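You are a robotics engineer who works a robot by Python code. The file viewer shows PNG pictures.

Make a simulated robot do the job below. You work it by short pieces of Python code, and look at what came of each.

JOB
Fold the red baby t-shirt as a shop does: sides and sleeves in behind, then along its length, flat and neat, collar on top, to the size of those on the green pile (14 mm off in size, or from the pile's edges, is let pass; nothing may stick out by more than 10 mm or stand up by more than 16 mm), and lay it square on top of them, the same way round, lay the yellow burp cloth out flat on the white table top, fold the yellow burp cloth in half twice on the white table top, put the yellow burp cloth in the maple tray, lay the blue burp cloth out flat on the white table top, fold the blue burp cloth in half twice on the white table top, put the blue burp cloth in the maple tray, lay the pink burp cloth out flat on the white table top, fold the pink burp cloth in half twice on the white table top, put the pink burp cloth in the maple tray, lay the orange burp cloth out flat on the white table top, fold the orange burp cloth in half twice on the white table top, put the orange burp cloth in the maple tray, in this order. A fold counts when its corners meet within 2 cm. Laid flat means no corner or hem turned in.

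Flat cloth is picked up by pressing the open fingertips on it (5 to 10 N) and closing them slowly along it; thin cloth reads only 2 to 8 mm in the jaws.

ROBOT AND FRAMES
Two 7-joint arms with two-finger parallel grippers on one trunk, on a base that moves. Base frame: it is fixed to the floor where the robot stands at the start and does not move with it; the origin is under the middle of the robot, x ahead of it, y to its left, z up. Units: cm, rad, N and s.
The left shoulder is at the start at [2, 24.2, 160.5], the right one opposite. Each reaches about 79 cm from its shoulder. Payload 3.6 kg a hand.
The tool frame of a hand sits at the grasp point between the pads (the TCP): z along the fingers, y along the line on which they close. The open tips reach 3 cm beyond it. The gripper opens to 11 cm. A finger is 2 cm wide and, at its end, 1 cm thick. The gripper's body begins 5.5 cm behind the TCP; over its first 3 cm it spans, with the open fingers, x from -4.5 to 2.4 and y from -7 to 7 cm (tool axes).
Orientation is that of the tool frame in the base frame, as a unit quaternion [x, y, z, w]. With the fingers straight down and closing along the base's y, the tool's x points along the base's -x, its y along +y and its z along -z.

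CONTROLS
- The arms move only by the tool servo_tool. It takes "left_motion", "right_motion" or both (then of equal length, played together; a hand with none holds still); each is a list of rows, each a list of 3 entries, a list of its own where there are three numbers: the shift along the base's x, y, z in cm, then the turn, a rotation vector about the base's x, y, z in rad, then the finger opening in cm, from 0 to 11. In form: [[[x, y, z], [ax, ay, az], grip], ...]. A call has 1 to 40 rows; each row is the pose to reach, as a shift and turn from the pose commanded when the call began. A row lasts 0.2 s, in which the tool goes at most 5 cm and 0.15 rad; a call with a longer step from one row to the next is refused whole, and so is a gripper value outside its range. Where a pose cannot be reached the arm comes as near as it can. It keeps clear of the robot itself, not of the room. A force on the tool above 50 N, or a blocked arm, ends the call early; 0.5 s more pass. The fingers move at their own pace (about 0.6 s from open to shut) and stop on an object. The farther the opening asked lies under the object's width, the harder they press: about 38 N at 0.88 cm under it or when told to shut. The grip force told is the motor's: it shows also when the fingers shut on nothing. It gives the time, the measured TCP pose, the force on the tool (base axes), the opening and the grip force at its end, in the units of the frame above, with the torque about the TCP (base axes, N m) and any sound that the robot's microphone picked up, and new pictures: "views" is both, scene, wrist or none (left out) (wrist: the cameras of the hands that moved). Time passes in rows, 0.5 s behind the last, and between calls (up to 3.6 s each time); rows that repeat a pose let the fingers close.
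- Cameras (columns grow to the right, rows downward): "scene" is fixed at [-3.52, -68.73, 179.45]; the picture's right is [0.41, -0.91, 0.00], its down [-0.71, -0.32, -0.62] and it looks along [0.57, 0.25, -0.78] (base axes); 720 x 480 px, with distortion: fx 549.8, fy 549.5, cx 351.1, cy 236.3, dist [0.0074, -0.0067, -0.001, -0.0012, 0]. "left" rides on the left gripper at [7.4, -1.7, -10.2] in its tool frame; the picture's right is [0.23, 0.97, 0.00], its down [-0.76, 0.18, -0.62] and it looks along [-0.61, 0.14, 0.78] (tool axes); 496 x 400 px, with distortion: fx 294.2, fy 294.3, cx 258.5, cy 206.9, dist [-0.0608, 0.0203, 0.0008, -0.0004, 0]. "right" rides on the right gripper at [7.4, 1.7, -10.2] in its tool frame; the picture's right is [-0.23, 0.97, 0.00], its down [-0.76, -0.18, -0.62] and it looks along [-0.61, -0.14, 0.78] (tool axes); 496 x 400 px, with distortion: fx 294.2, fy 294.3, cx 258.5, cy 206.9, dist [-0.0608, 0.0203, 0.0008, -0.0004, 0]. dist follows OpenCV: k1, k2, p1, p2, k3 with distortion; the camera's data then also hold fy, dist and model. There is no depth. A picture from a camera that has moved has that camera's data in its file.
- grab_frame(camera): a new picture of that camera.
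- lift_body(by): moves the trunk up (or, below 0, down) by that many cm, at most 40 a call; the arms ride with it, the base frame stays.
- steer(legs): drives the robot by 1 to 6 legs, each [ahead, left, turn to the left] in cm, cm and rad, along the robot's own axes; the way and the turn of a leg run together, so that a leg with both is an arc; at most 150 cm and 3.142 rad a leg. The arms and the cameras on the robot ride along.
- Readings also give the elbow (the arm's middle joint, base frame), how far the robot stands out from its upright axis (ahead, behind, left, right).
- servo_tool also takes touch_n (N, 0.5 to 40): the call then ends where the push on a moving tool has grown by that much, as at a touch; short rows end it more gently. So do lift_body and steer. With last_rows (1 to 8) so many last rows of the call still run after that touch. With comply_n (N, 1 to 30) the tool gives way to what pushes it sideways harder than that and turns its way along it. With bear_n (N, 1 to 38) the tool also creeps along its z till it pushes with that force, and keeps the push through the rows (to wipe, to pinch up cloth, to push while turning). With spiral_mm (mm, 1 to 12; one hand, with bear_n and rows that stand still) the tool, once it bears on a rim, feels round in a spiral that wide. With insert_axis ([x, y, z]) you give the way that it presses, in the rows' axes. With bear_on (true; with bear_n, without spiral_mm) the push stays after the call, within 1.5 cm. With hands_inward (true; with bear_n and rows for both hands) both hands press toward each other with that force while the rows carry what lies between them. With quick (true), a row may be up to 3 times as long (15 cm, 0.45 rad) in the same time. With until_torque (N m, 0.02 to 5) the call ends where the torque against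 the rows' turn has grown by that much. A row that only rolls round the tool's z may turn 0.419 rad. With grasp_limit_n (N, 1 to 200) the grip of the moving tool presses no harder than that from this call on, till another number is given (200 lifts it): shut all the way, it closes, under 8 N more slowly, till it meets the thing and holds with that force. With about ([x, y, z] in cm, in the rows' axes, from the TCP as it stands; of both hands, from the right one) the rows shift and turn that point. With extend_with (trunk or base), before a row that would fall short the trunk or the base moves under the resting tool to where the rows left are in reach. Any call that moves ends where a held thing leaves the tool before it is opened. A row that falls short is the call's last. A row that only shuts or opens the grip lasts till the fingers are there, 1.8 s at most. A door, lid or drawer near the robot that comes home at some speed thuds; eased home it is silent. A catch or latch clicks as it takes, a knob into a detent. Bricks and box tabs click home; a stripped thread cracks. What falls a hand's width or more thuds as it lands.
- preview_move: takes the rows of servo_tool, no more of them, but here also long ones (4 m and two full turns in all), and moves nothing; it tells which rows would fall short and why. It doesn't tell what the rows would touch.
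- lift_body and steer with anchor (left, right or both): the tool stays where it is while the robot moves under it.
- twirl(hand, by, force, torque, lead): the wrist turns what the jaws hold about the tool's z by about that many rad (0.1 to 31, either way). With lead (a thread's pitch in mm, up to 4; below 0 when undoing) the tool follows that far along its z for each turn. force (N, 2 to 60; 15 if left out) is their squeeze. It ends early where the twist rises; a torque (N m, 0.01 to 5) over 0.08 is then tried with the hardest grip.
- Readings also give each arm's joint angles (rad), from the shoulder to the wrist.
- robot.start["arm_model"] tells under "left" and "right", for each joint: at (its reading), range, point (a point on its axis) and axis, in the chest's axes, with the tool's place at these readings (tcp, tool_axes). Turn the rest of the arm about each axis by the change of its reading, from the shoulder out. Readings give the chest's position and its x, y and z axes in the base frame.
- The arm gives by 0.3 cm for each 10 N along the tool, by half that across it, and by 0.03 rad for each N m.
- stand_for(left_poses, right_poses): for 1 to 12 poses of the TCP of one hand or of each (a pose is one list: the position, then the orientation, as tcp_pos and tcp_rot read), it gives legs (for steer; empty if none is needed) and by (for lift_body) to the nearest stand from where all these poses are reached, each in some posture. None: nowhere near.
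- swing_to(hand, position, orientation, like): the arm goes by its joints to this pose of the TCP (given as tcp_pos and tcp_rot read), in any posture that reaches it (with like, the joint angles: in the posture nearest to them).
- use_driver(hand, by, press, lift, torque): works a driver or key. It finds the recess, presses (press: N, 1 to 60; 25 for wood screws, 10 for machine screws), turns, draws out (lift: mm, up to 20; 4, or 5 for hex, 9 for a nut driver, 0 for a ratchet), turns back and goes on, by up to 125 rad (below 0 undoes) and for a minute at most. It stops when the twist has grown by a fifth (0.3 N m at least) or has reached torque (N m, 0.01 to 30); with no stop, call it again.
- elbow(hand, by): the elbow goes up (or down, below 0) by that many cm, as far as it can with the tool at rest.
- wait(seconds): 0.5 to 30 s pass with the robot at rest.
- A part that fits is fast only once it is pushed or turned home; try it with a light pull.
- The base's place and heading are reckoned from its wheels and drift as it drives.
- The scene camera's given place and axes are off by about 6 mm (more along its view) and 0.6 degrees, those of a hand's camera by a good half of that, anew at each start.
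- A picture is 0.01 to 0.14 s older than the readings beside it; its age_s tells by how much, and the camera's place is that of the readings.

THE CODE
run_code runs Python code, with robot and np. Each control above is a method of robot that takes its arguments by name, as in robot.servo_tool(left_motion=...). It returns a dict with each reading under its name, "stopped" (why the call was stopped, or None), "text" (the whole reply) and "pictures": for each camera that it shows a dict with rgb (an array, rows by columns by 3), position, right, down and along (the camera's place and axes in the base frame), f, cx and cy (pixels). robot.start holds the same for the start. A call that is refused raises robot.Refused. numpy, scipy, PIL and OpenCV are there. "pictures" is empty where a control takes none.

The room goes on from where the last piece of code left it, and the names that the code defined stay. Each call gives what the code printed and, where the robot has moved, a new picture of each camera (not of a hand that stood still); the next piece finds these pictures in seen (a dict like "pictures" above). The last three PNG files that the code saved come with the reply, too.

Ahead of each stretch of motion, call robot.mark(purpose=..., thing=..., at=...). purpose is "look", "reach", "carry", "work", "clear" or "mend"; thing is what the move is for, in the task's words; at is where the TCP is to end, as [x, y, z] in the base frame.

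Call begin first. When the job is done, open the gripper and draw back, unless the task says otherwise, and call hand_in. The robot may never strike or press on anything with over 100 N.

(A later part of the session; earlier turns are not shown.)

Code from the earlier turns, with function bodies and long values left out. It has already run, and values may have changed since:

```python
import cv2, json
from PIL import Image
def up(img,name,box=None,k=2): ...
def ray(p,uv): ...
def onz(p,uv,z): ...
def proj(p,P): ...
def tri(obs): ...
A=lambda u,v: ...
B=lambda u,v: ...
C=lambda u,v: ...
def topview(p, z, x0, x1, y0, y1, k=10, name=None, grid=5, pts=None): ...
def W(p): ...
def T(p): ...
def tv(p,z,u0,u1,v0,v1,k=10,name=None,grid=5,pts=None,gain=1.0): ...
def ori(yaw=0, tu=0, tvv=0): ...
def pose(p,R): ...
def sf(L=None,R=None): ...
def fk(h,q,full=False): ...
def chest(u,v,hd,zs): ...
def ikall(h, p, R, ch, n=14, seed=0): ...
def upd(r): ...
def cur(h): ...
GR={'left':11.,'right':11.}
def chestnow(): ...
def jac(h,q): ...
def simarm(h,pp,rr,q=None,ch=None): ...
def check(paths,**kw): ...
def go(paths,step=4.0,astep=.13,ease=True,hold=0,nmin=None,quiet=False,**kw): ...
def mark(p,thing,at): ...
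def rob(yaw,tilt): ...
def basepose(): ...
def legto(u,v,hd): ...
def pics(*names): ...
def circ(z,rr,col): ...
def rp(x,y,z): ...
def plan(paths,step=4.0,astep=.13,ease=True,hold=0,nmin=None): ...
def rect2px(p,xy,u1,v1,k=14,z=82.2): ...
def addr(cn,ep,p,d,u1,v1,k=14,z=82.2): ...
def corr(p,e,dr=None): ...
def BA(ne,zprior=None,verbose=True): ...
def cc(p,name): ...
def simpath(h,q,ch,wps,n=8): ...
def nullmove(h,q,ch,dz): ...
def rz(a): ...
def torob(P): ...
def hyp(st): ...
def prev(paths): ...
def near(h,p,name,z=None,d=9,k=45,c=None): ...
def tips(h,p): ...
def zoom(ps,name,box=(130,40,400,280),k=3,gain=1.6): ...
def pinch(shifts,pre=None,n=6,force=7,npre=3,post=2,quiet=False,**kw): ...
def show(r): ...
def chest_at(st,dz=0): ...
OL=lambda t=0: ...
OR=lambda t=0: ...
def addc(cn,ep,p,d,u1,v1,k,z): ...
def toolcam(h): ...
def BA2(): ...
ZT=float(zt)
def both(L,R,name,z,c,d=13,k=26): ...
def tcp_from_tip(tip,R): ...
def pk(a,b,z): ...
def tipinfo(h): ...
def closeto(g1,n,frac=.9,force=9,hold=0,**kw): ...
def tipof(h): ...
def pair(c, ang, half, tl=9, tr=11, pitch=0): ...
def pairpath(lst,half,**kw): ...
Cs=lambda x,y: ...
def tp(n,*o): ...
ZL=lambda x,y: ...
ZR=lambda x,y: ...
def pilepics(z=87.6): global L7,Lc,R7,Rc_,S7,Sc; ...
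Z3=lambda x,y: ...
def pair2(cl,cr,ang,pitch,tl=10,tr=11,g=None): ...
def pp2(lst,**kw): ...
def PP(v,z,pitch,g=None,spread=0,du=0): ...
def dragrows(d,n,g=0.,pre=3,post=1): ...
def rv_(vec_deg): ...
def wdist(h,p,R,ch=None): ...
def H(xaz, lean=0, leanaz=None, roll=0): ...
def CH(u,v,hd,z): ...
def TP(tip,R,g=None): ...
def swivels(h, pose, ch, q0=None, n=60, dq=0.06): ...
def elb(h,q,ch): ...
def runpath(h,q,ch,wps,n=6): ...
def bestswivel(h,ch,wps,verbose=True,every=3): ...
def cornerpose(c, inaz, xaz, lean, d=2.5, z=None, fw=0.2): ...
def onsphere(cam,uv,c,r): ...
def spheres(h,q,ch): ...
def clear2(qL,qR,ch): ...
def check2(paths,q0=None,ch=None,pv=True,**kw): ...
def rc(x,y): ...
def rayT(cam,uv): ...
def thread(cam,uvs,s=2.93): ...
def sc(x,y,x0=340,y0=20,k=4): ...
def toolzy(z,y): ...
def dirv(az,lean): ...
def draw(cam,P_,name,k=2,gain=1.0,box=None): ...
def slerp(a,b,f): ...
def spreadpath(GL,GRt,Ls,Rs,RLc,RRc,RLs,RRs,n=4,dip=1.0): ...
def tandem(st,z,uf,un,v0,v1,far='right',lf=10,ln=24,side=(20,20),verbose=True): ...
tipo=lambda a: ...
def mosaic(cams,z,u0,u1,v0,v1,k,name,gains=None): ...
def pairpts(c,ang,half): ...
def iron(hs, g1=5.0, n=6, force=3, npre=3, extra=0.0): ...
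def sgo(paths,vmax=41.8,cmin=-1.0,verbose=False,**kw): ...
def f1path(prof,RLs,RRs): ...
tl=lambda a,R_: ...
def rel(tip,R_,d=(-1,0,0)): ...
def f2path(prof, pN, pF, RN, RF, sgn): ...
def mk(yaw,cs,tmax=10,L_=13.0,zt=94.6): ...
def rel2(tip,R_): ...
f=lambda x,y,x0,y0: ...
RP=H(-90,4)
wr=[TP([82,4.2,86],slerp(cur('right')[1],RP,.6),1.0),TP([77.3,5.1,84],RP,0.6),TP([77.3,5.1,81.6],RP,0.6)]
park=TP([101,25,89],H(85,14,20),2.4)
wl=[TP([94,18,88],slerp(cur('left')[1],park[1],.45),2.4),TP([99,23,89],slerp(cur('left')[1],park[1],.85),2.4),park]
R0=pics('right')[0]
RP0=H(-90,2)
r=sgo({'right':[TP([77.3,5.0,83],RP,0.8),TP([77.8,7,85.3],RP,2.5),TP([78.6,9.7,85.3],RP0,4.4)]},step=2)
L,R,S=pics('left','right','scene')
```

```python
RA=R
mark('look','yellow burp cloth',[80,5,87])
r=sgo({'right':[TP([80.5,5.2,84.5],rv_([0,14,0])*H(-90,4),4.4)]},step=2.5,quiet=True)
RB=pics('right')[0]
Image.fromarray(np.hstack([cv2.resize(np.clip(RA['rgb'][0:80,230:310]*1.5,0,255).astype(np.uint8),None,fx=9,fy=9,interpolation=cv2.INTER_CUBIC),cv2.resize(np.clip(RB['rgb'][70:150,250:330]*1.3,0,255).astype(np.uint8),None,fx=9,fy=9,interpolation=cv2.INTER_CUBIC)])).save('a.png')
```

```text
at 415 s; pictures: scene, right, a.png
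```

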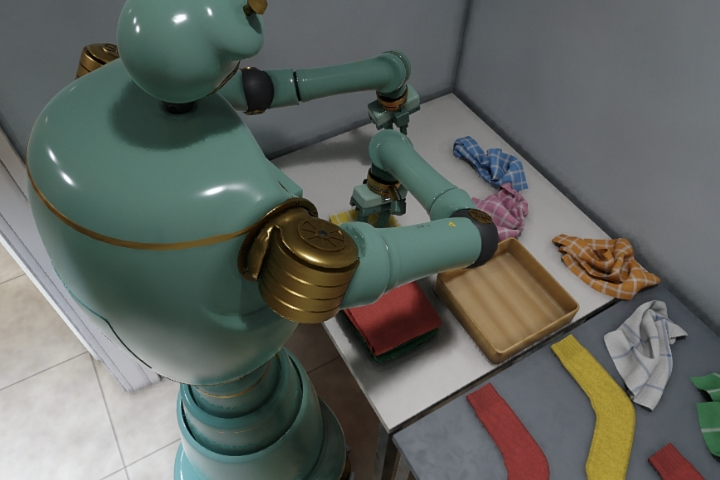

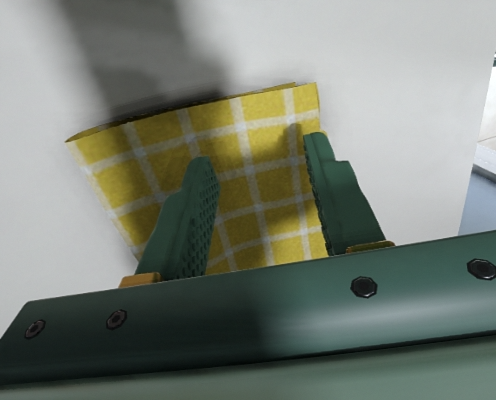

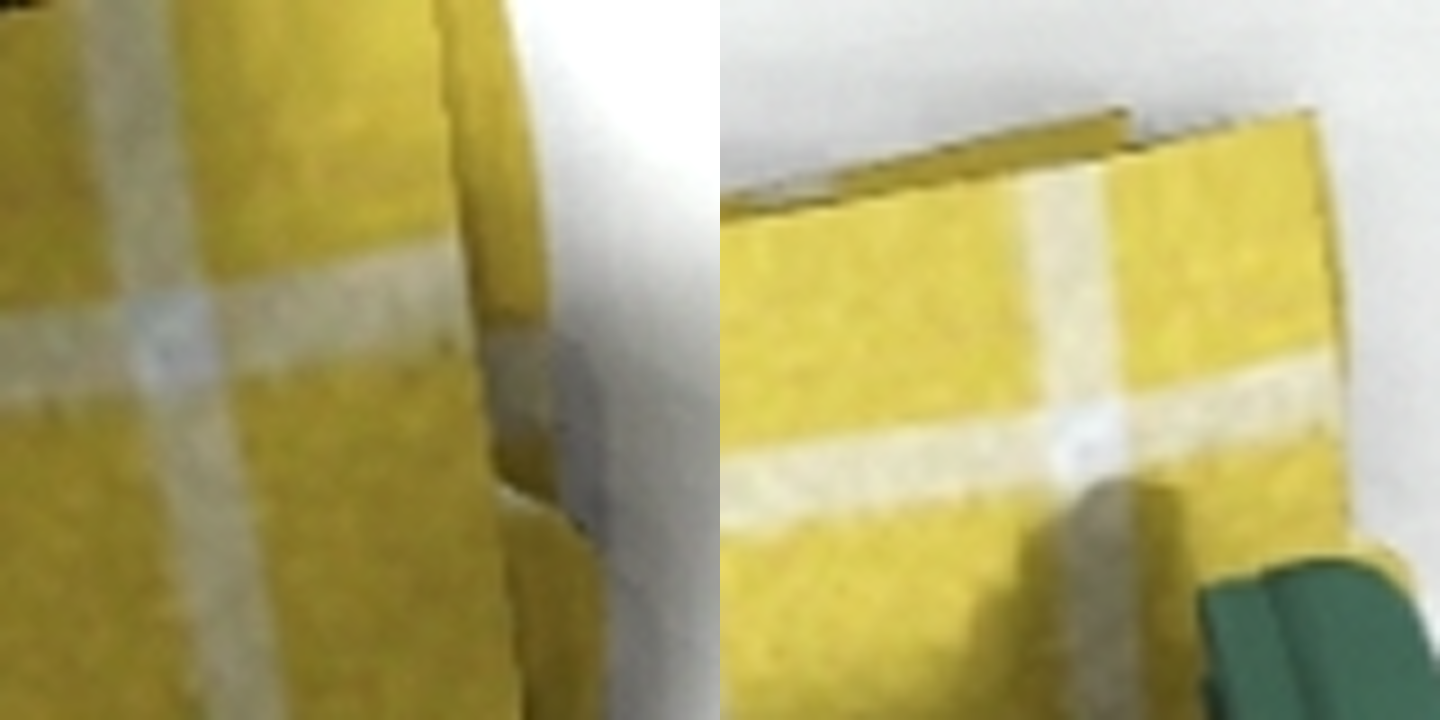

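```python
A_,B_=cc(RA,'right'),cc(RB,'right')
X=tp('cross',(A_,f(172,345,230,0)),(B_,f(370,447,250,70)))
X3=tp('stripe end',(A_,f(462,282,230,0)),(B_,f(612,380,250,70)))
print('bottom',T(onz(B_,f(408,108,250,70),ZT+.1)))
for z in (1.,1.3,1.6,1.9): print(z,'top',T(onz(B_,f(590,108,250,70),ZT+z)),'end2',T(onz(B_,f(342,168,250,70),ZT+z)))
print(T(A_['position']),T(B_['position']))
```

```text
cross [77.86  4.53 81.8 ] [0.06, 0.06]
stripe end [76.24  4.58 81.78] [0.05, 0.05]
bottom [76.78  3.08 80.04]
1.0 top [75.88  3.18 80.94] end2 [77.53  3.1  80.94]
1.3 top [75.99  3.1  81.24] end2 [77.61  3.03 81.24]
1.6 top [76.1   3.03 81.54] end2 [77.69  2.96 81.54]
1.9 top [76.21  2.95 81.84] end2 [77.77  2.88 81.84]
[76.76  2.99 98.29] [82.05 -1.01 97.57]
at 415 s; pictures: none, as the robot has not moved
```

```python
RG=H(-92.5,0);g0=3.8
pg=np.array([79.4,9.9,ZT+.75])
mark('reach','yellow burp cloth',tcp_from_tip(pg,RG))
r=sgo({'right':[TP([79.6,8.8,83.8],slerp(cur('right')[1],RG,.8),g0),TP(pg+[0,0,1.8],RG,g0),TP(pg,RG,g0)]},step=1.6)
r=pinch({'right':[0,0,0]},n=7,force=9,npre=4);print(tipof('right'))
r=sgo({'right':[TP(tipof('right')+[.3,0,4],RG,0)]},step=1.5)
R=pics('right')[0];zoom([R],'a.png',box=(60,0,400,280),k=3,gain=1.3)
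```

```text
t=416.7 stopped: None
  > stops so far: 1
  left [100.18  24.47  91.75] z [ 0.23  0.08 -0.97] F [-0.24 -0.18  0.7 ] op 2.35 0.0 elb [ 68.64  32.75 109.26] q [ 1.05  0.17 -0.88  1.07  1.18 -1.83 -0.67]
  right [79.35 10.29 83.64] z [-0.   -0.01 -1.  ] F [ 0.04 -0.22 -1.4 ] op 3.76 0.1 elb [ 79.63 -17.57 109.22] q [ 1.13  0.11 -1.68  1.5   1.56 -1.67  0.65]
t=420.9 stopped: None
  > stops so far: 1
  left [100.13  24.47  91.78] z [ 0.23  0.08 -0.97] F [0.38 0.66 0.5 ] op 2.35 0.1 elb [ 68.64  32.75 109.26] q [ 1.05  0.17 -0.88  1.07  1.18 -1.83 -0.67]
  right [79.39 10.32 83.45] z [-0. -0. -1.] F [-1.21  0.97  9.  ] op 0.19 38.3 elb [ 79.83 -17.89 109.09] q [ 1.13  0.11 -1.68  1.49  1.55 -1.66  0.64]
[79.39 10.31 80.45]
t=422.4 stopped: None
  > stops so far: 1
  left [100.17  24.5   91.75] z [ 0.23  0.08 -0.97] F [-0.54 -0.28 -0.4 ] op 2.35 0.1 elb [ 68.64  32.75 109.26] q [ 1.05  0.17 -0.88  1.07  1.18 -1.83 -0.67]
  right [79.76 10.08 87.15] z [-0. -0. -1.] F [-1.02  0.37  0.5 ] op 0.19 37.9 elb [ 80.76 -18.01 111.43] q [ 1.2   0.13 -1.66  1.58  1.64 -1.73  0.71]
at 422 s; pictures: scene, right, a.png
```

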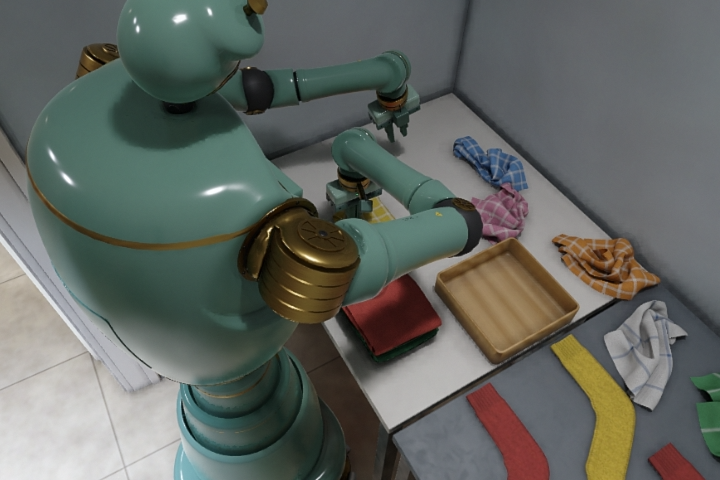

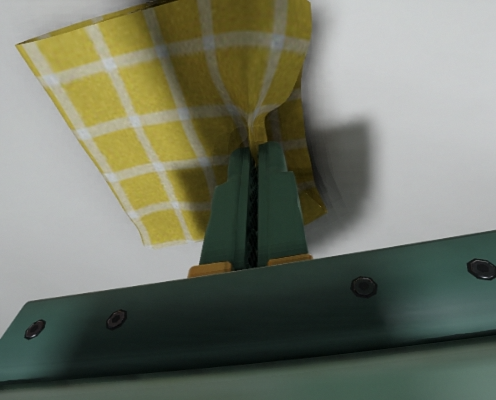

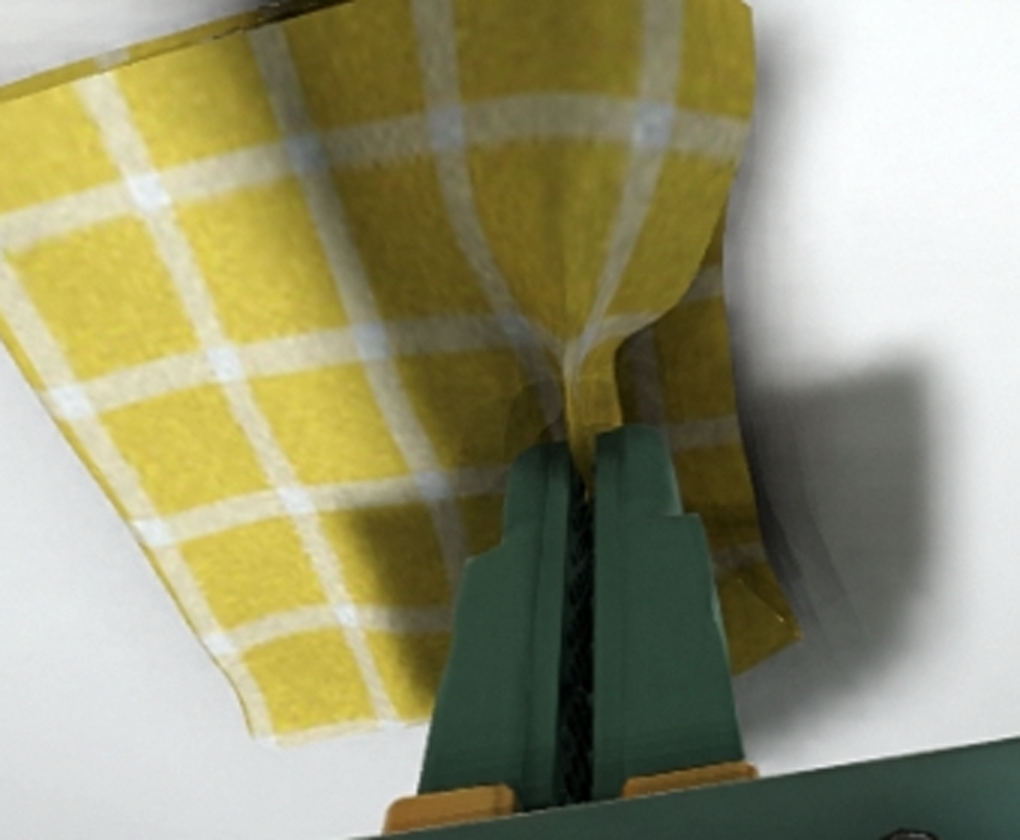

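```python
mosaic([cc(R,'right')],ZT+.6,70,94,-3,20,30,'b.png',gains=[1.3])
```

```text
at 422 s; pictures: b.png
```

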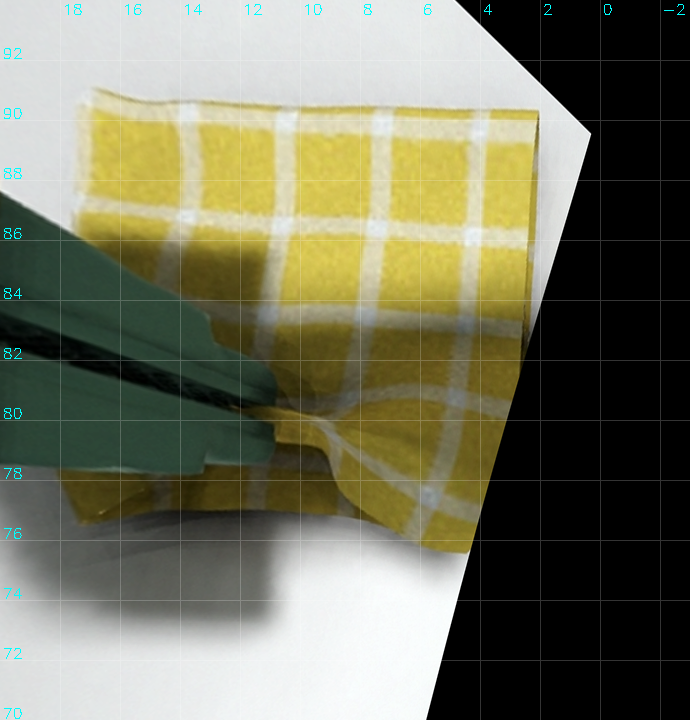

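```python
mark('mend','yellow burp cloth',[79.4,10.3,83.6])
r=sgo({'right':[TP([79.4,10.25,80.9],RG,0)]},step=1.5,quiet=True)
rows=[[[0,0,0],[0,0,0],0.]]*2+[[[0,0,0],[0,0,0],float(g)] for g in np.linspace(.7,4.3,6)]
r=upd(robot.servo_tool(right_motion=rows,bear_n=3,views='none'));GR['right']=4.3;show(r)
RE=rv_([-6,0,0])*H(0,0);print(T(RE.apply([0,0,1])))
hov=TP([83.4,15.6,85.5],RE,4.6)
mark('reach','yellow burp cloth',hov[0])
wr=[TP([79.4,10.3,84],RG,4.3),TP([81.5,13,86],slerp(RG,RE,.5),4.6),hov]
check2({'right':wr},step=2.5)
```

```text
t=436.4 stopped: None
  > stops so far: 1
  left [100.16  24.48  91.76] z [ 0.23  0.08 -0.97] F [ 0.27  0.82 -1.  ] op 2.35 0.0 elb [ 68.64  32.75 109.26] q [ 1.05  0.17 -0.88  1.07  1.18 -1.83 -0.67]
  right [79.2  10.42 83.56] z [-0.01  0.   -1.  ] F [-0.33 -1.24  3.3 ] op 4.33 0.1 elb [ 79.47 -17.68 109.23] q [ 1.13  0.11 -1.67  1.49  1.55 -1.66  0.65]
[-0.   -0.1  -0.99]
16 rows: every row is in reach
  right q_end [ 1.2  -0.13 -1.55  1.13  1.72 -1.9  -1.04] elb [ 78.5 -10.3 111.9] | arm max v 24.2, elbow min z 109.8, q2min -0.13 q4min 1.13 q6 -1.90..-1.68 err 0.0
  clearance 0.1 (9, 11) row 15
at 436 s; pictures: scene, right
```

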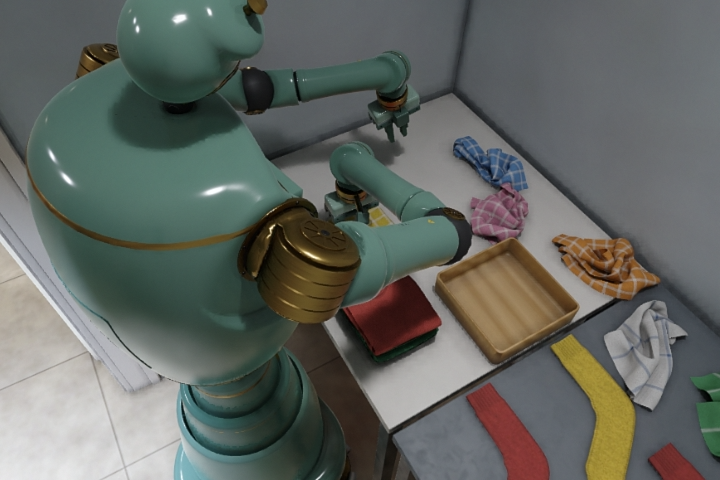

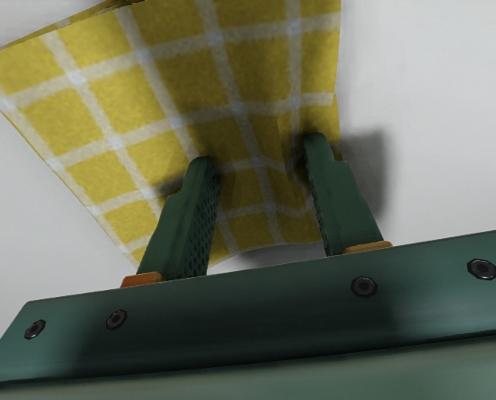

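```python
r=sgo({'right':wr},step=2.5)
R=pics('right')[0]
mosaic([cc(R,'right')],ZT+.6,70,94,-1,22,30,'b.png',gains=[1.3])
```

```text
t=440.7 stopped: None
  > stops so far: 1
  left [100.17  24.48  91.75] z [ 0.23  0.08 -0.97] F [ 0.24  0.18 -0.6 ] op 2.35 0.0 elb [ 68.64  32.75 109.26] q [ 1.05  0.17 -0.88  1.07  1.18 -1.83 -0.67]
  right [83.33 15.99 88.3 ] z [-0.01 -0.1  -0.99] F [0.18 0.26 0.3 ] op 4.54 0.0 elb [ 78.92 -10.36 112.31] q [ 1.2  -0.13 -1.55  1.14  1.72 -1.89 -1.04]
at 441 s; pictures: scene, right, b.png
```

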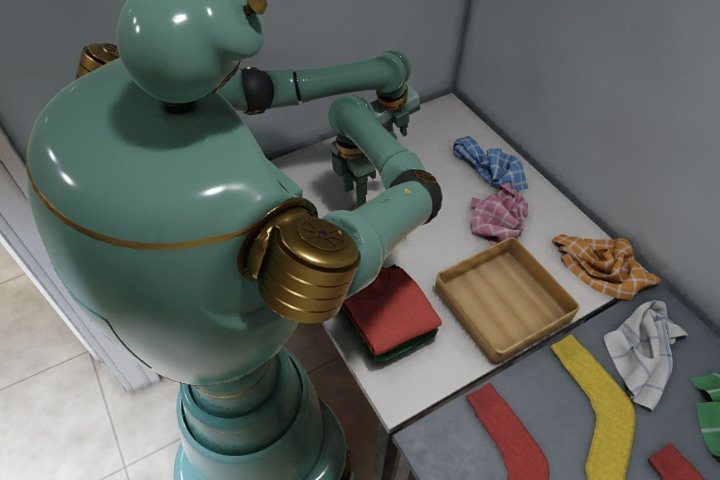

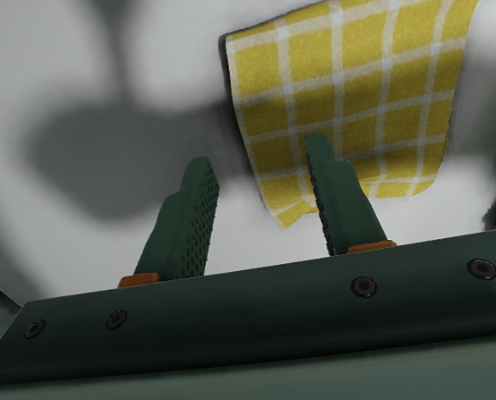

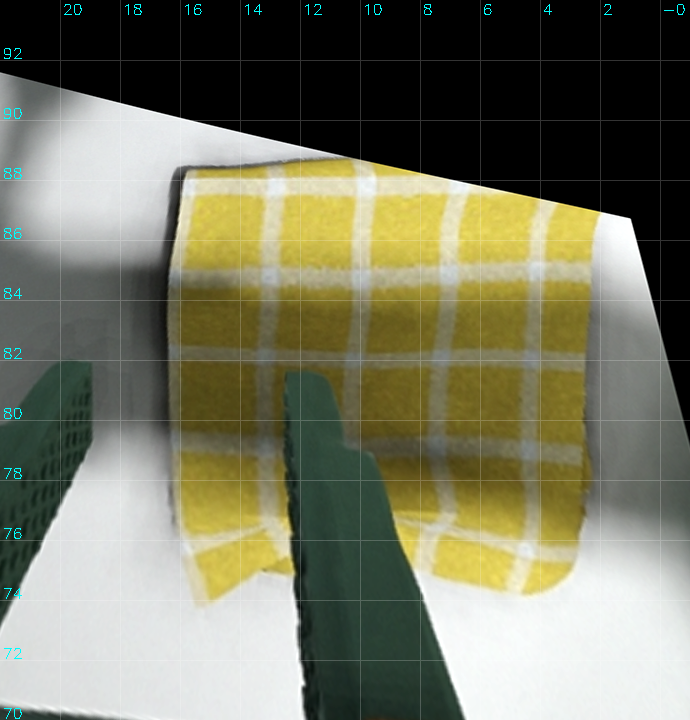

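```python
zoom([R],'a.png',box=(210,0,496,250),k=4,gain=1.3)
```

```text
at 441 s; pictures: a.png
```

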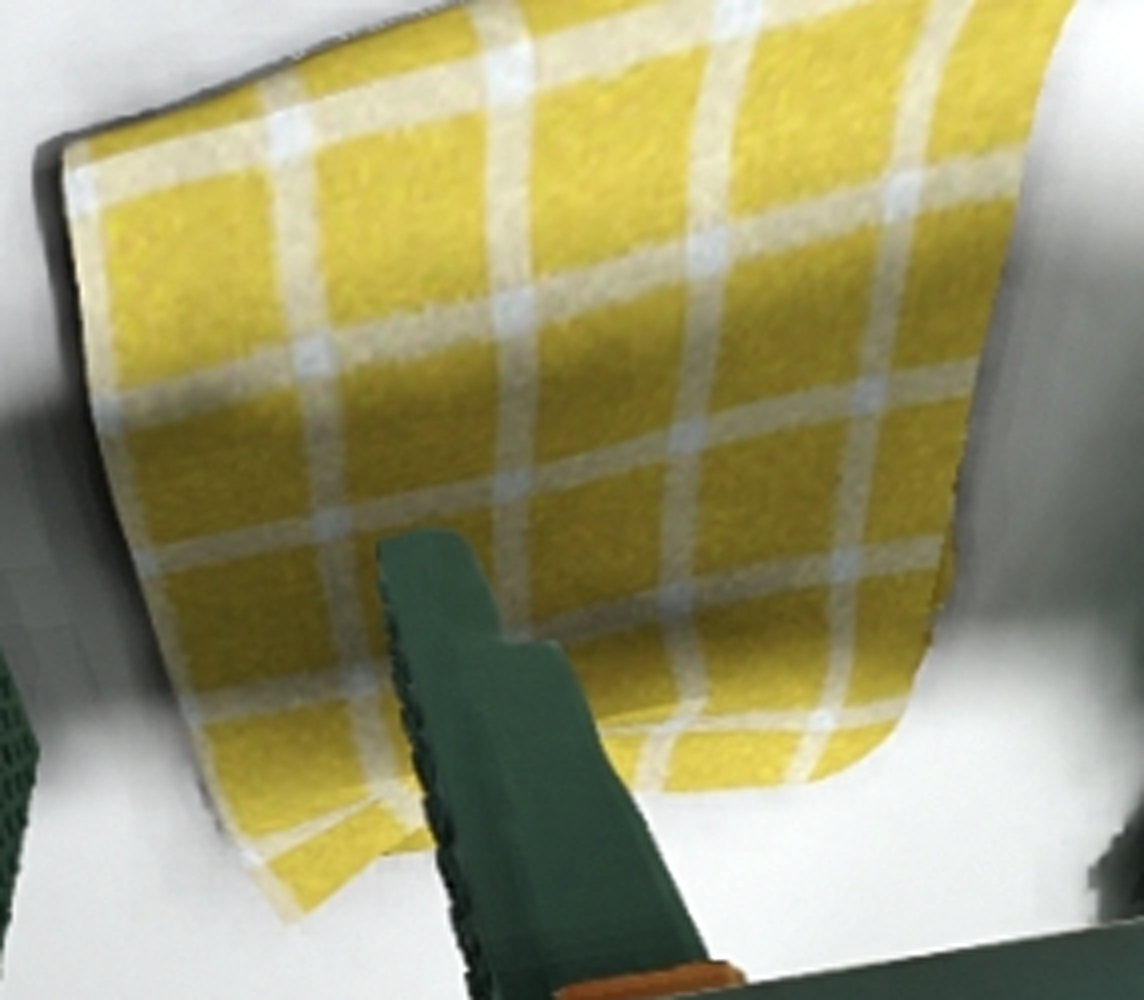

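```python
RE=rv_([-7.5,0,0])*H(0,0);g0=4.0
pg=np.array([82.2,15.1,ZT+.8])
mark('reach','yellow burp cloth',tcp_from_tip(pg,RE))
r=sgo({'right':[TP(pg+[0.2,0.2,2],RE,g0),TP(pg,RE,g0)]},step=1.6)
print(tipof('right'))
r=pinch({'right':[0,-1.5,0]},n=7,force=10,npre=3);print(tipof('right'))
R=pics('right')[0];zoom([R],'a.png',box=(130,0,496,280),k=3,gain=1.3)
```

```text
t=442.3 stopped: None
  > stops so far: 1
  left [100.17  24.48  91.75] z [ 0.23  0.08 -0.97] F [ 0.92 -0.07 -0.7 ] op 2.35 0.1 elb [ 68.64  32.75 109.26] q [ 1.05  0.17 -0.88  1.07  1.18 -1.83 -0.67]
  right [82.15 15.36 83.77] z [-0.   -0.13 -0.99] F [-0.1 -0.2  0.6] op 4.04 0.0 elb [ 77.14  -9.93 109.73] q [ 1.12 -0.16 -1.59  1.06  1.62 -1.81 -1.1 ]
[82.15 14.98 80.79]
t=449.8 stopped: None
  > stops so far: 1
  left [100.13  24.52  91.76] z [ 0.23  0.08 -0.97] F [ 1.   -0.01  0.6 ] op 2.35 0.1 elb [ 68.64  32.75 109.26] q [ 1.05  0.17 -0.88  1.07  1.18 -1.83 -0.67]
  right [82.15 13.94 83.38] z [ 0.   -0.12 -0.99] F [-0.42  2.42  8.4 ] op 0.84 9.1 elb [ 77.65 -11.77 108.88] q [ 1.11 -0.1  -1.6   1.13  1.6  -1.8  -1.08]
[82.16 13.59 80.4 ]
at 450 s; pictures: scene, right, a.png
```

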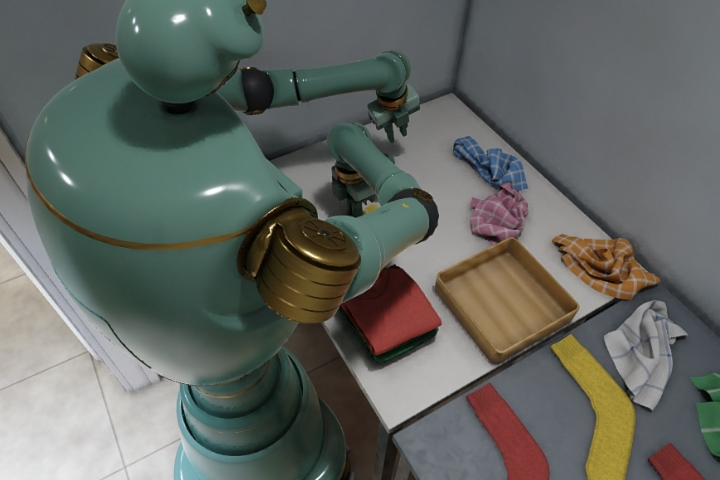

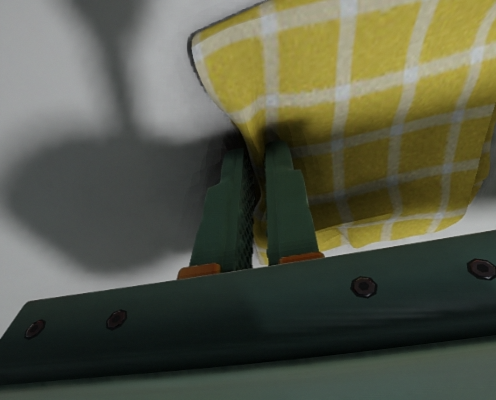

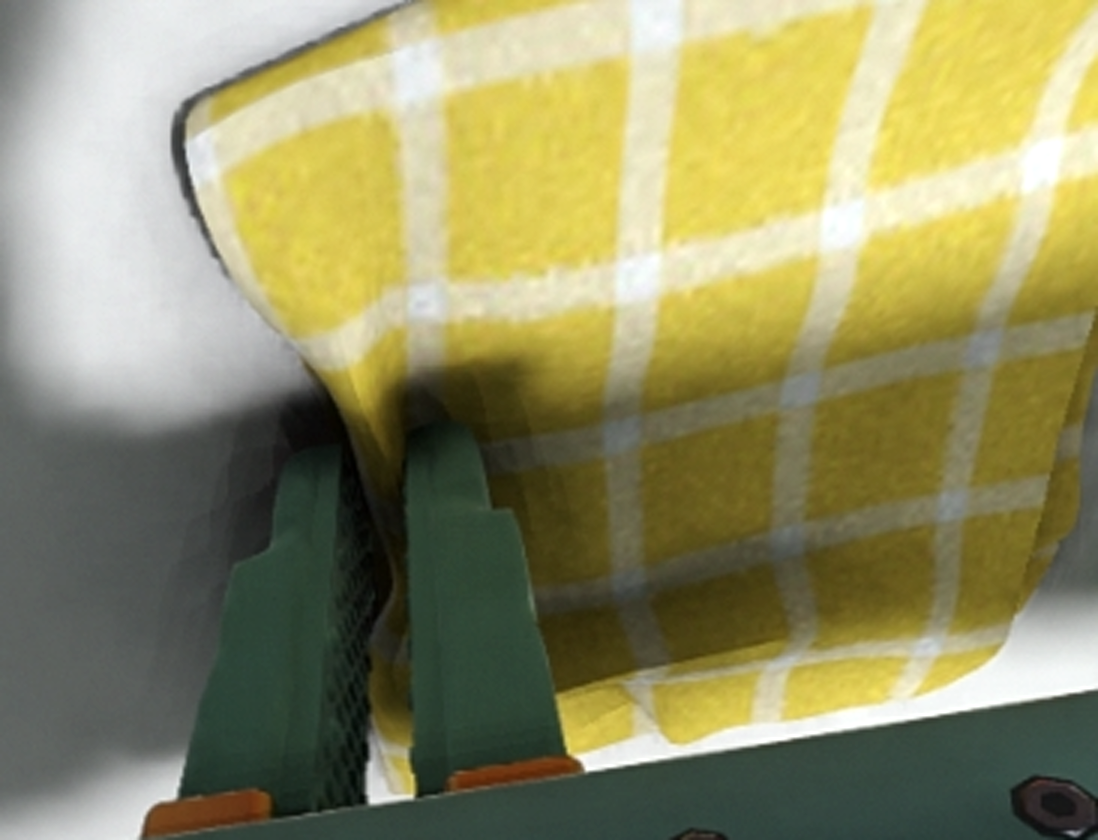

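```python
mark('carry','yellow burp cloth',[93,-21.5,85])
r=sgo({'right':[TP(tipof('right')+[0,-.6,4.5],RE,0)]},step=1.5)
L,R=pics('left','right');zoom([R],'a.png',box=(130,0,496,280),k=3,gain=1.3)
```

```text
t=451.2 stopped: None
  > stops so far: 1
  left [100.18  24.52  91.75] z [ 0.23  0.08 -0.97] F [-0.16  0.38  0.4 ] op 2.35 0.1 elb [ 68.64  32.75 109.26] q [ 1.05  0.17 -0.88  1.07  1.18 -1.83 -0.67]
  right [82.02 13.33 87.44] z [-0.   -0.13 -0.99] F [ 0.05  0.78 -0.4 ] op 0.22 34.7 elb [ 79.44 -12.72 111.62] q [ 1.19 -0.06 -1.58  1.26  1.73 -1.93 -0.96]
at 451 s; pictures: scene, right, a.png
```

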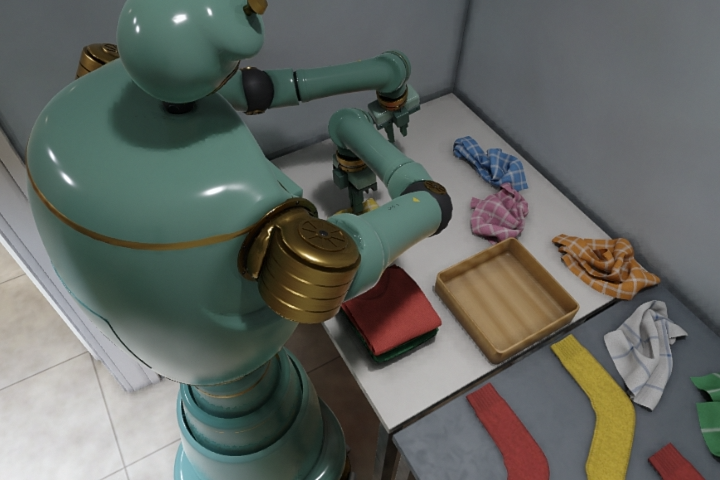

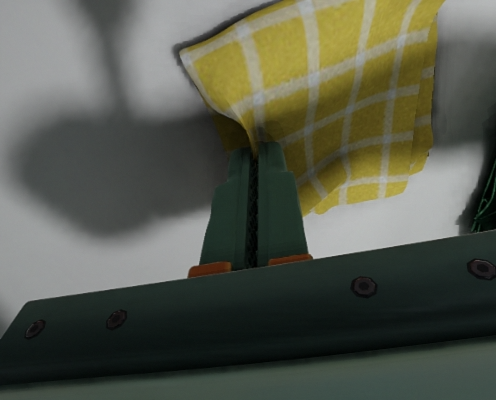

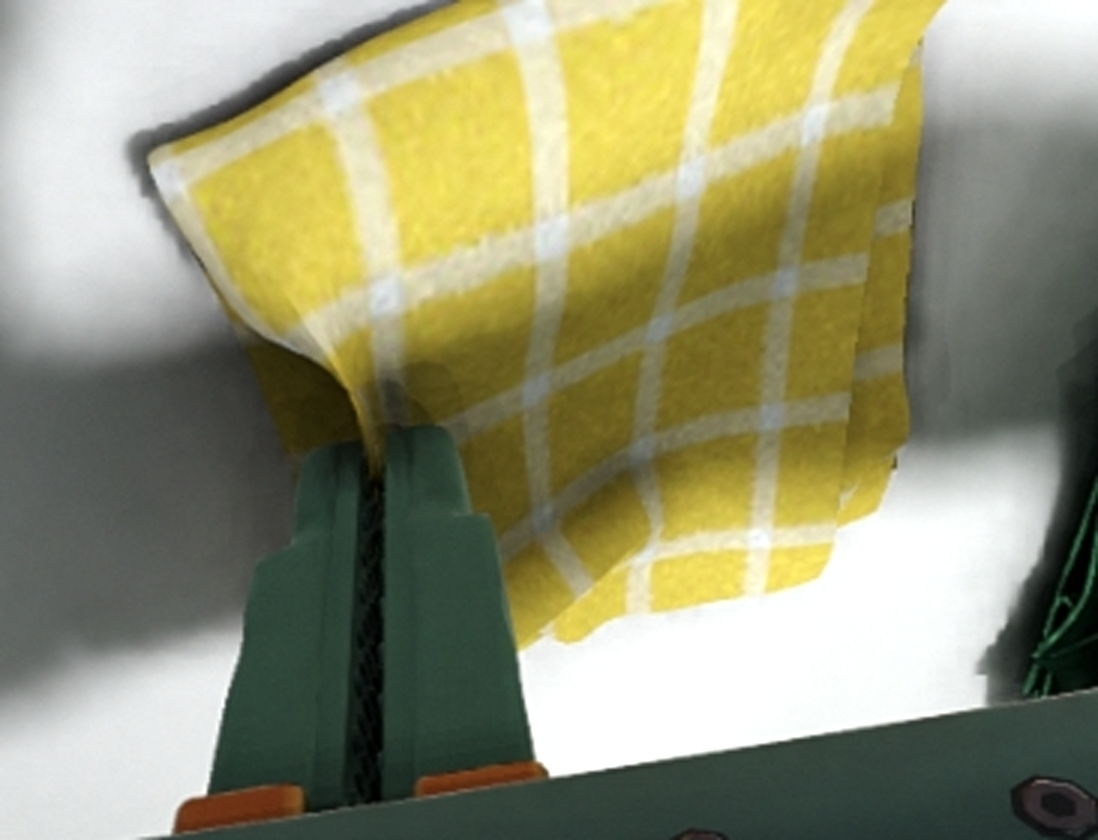

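```python
mosaic([cc(R,'right')],ZT+.4,70,94,-1,22,30,'b.png',gains=[1.4]);print(tipof('right'),T(R['position']))
```

```text
[82.01 12.92 84.47] [89.55 12.94 97.76]
at 451 s; pictures: b.png
```

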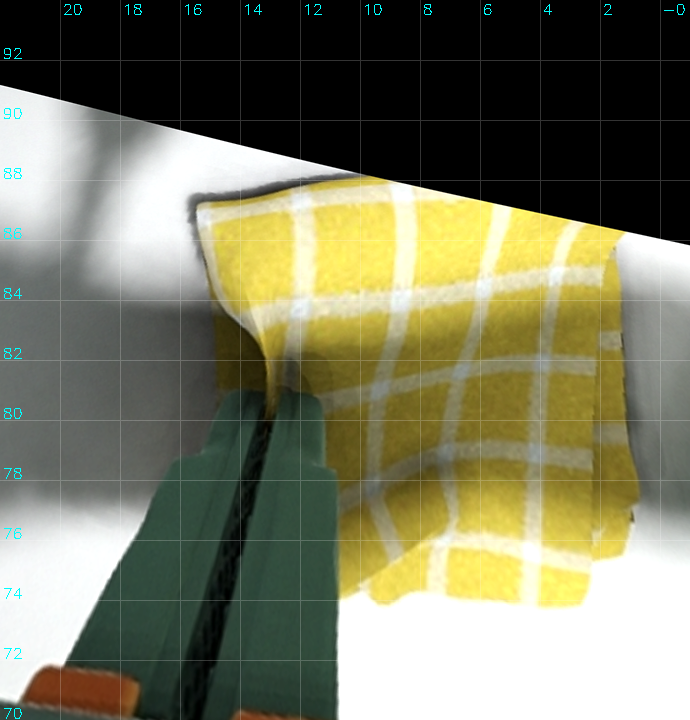

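```python
mark('mend','yellow burp cloth',[82.4,11.9,84])
r=sgo({'right':[TP([82.2,12.4,82.4],RE,0),TP([82.5,11.7,80.95],RE,0)]},step=1.0,quiet=True)
R1=pics('right')[0]
mosaic([cc(R1,'right')],ZT+.7,70,94,-1,22,30,'b.png',gains=[1.4])
```

```text
at 453 s; pictures: scene, right, b.png
```

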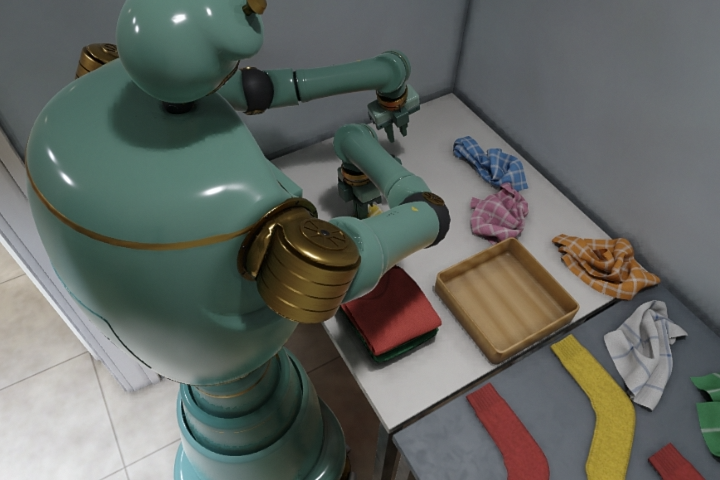

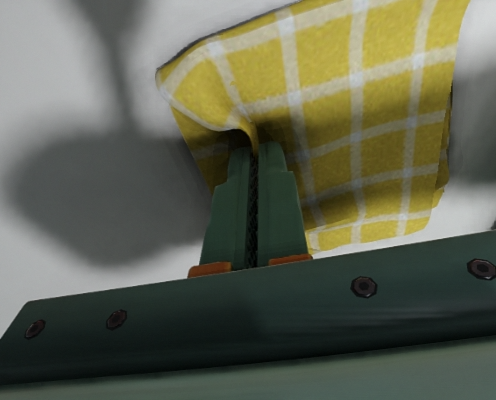

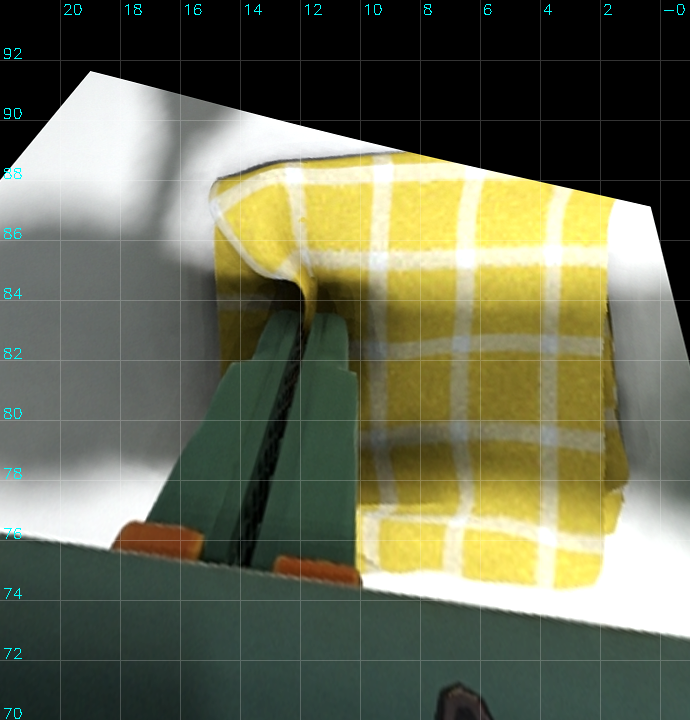

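```python
RG=rv_([0,8,0])*H(-90,0);print(T(RG.apply([0,0,1])))
hov=TP([88.6,8.2,85.3],RG,4.2)
r=sgo({'right':[TP([83.0,11.5,81.3],RE,0),TP([83.4,11.35,81.1],RE,0)]},step=.6,quiet=True)
R1=pics('right')[0]
wr=[TP([83.4,12.3,81.2],RE,2.2),TP([83.4,13.2,81.7],RE,4.0),TP([83.8,13,85],RE,4.2),TP([86,10.5,86.5],slerp(RE,RG,.5),4.2),hov]
mark('reach','yellow burp cloth',hov[0])
r=sgo({'right':wr[:3]},step=1.3,quiet=True)
R2=pics('right')[0]
r=sgo({'right':wr[3:]},step=2.5)
R=pics('right')[0]
mosaic([cc(R1,'right'),cc(R2,'right'),cc(R,'right')],ZT+.7,70,94,-2,19,24,'b.png',gains=[1.4,1.4,1.4])
```

```text
[-0.14 -0.   -0.99]
t=459.3 stopped: None
  > stops so far: 1
  left [100.18  24.5   91.73] z [ 0.23  0.08 -0.97] F [ 0.9  -0.21  0.4 ] op 2.35 0.1 elb [ 68.64  32.75 109.26] q [ 1.05  0.17 -0.88  1.07  1.18 -1.83 -0.67]
  right [89.19  7.87 88.29] z [-0.14  0.   -0.99] F [-0.35 -0.88  1.  ] op 4.24 0.1 elb [ 81.52 -18.5  112.87] q [ 1.25  0.14 -1.54  1.22  1.86 -1.74  0.24]
at 459 s; pictures: scene, right, b.png
```

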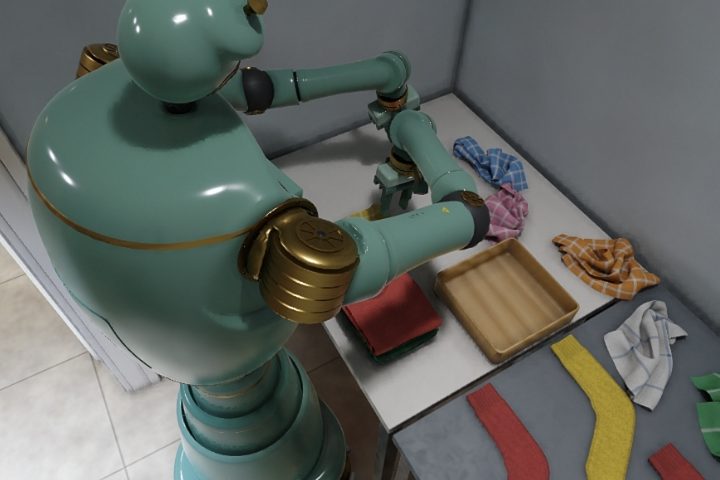

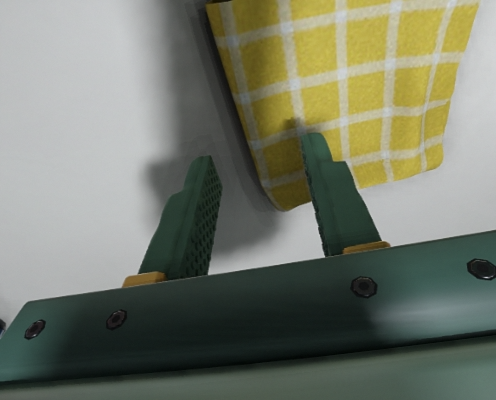

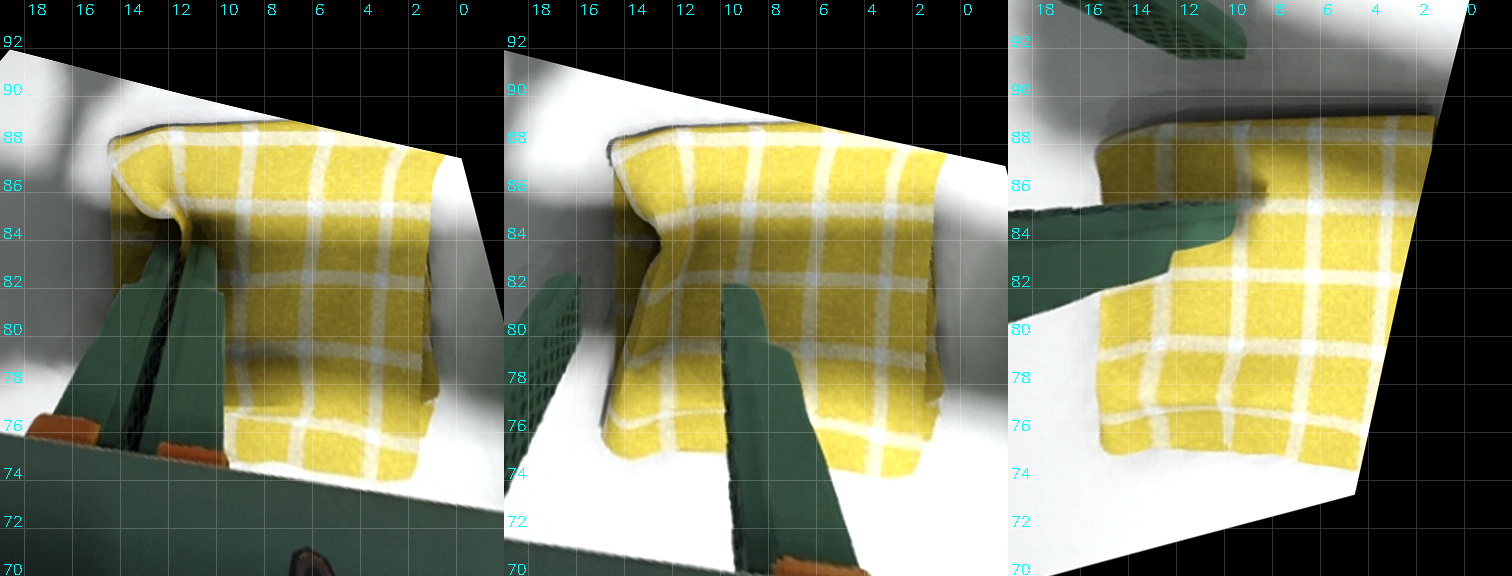

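```python
RG=rv_([0,4,0])*H(-89,0);g0=3.9
pg=np.array([88.0,7.9,ZT+.8])
mark('reach','yellow burp cloth',tcp_from_tip(pg,RG))
r=sgo({'right':[TP(pg+[0.3,0,2],RG,g0),TP(pg,RG,g0)]},step=1.6,quiet=True)
print(tipof('right'))
r=pinch({'right':[-1.3,0,0]},n=6,force=10,npre=3,post=3);print(tipof('right'))
R1=pics('right')[0]
mark('carry','yellow burp cloth',[96,-17,85])
r=sgo({'right':[TP(tipof('right')+[-.8,0,4.5],RG,0)]},step=1.5)
R=pics('right')[0];zoom([R1,R],'a.png',box=(130,0,496,280),k=2,gain=1.3)
```

```text
[88.07  8.15 80.79]
t=463.1 stopped: None
  > stops so far: 1
  left [100.14  24.47  91.78] z [ 0.23  0.08 -0.97] F [-0.16  0.38  0.8 ] op 2.35 0.0 elb [ 68.64  32.75 109.26] q [ 1.05  0.17 -0.88  1.07  1.18 -1.83 -0.67]
  right [86.86  8.26 83.24] z [-0.06 -0.   -1.  ] F [ 2.16 -0.4  10.4 ] op 0.93 38.1 elb [ 79.93 -18.59 110.22] q [ 1.16  0.13 -1.59  1.25  1.66 -1.62  0.26]
[86.67  8.25 80.25]
t=464.8 stopped: None
  > stops so far: 1
  left [100.18  24.5   91.74] z [ 0.23  0.08 -0.97] F [ 0.   0.  -0.7] op 2.35 0.1 elb [ 68.64  32.75 109.26] q [ 1.05  0.17 -0.88  1.07  1.18 -1.83 -0.67]
  right [86.19  8.   87.35] z [-0.07 -0.   -1.  ] F [-0.49  1.5  -0.4 ] op 0.89 38.3 elb [ 81.38 -19.76 111.93] q [ 1.23  0.18 -1.58  1.39  1.75 -1.7   0.37]
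at 465 s; pictures: scene, right, a.png
```

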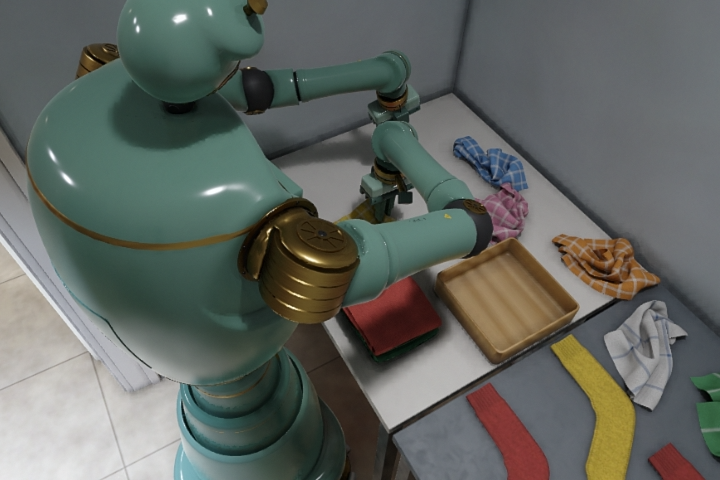

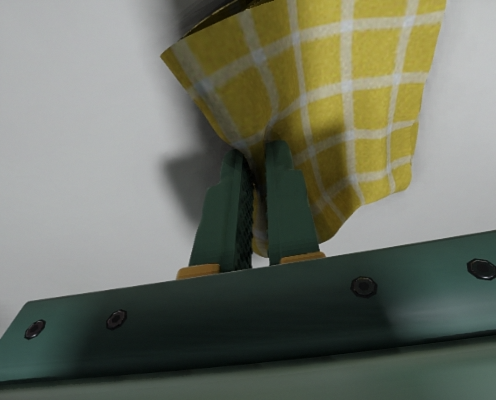

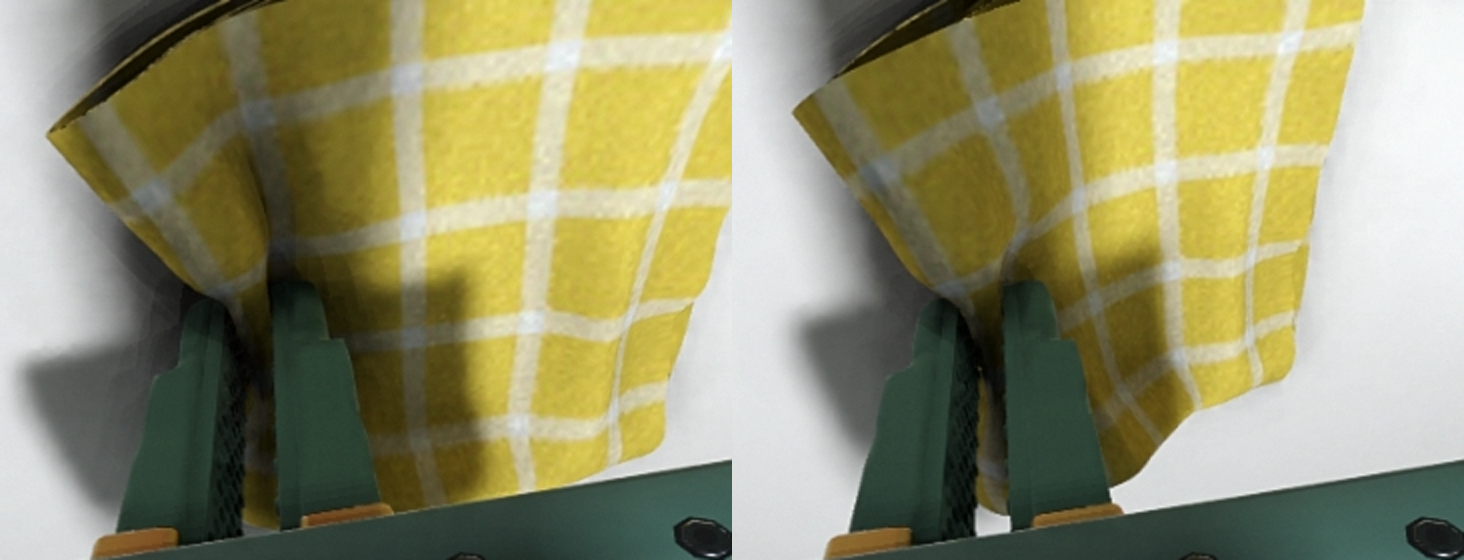

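```python
RT0=H(0,0)
wr=[TP([83,7,91],RG,0),TP([86,3,97.5],slerp(RG,RT0,.25),0),TP([93,-8,100.5],slerp(RG,RT0,.7),0),TP([96.4,-22,99.5],rv_([-10,0,0])*RT0,0)]
r=sgo({'right':wr},step=3,astep=.1)
R,S=pics('right','scene')
up(S['rgb'],'a.png',box=(400,170,620,380),k=4)
tv(cc(R,'right'),86,82,112,-36,-6,22,'c.png',grid=2,gain=1.2);
```

```text
t=469.4 stopped: None
  > stops so far: 1
  left [100.19  24.49  91.73] z [ 0.23  0.08 -0.97] F [-0.2  0.1  0.4] op 2.35 0.0 elb [ 68.64  32.75 109.26] q [ 1.05  0.17 -0.88  1.07  1.18 -1.82 -0.67]
  right [ 96.07 -21.34 102.47] z [-0.   -0.18 -0.98] F [ 0.44  0.08 -0.1 ] op 0.71 33.2 elb [ 78.49 -40.46 118.85] q [ 1.31  0.89 -1.22  1.73  2.11 -2.31 -1.31]
at 470 s; pictures: scene, right, a.png, c.png
```

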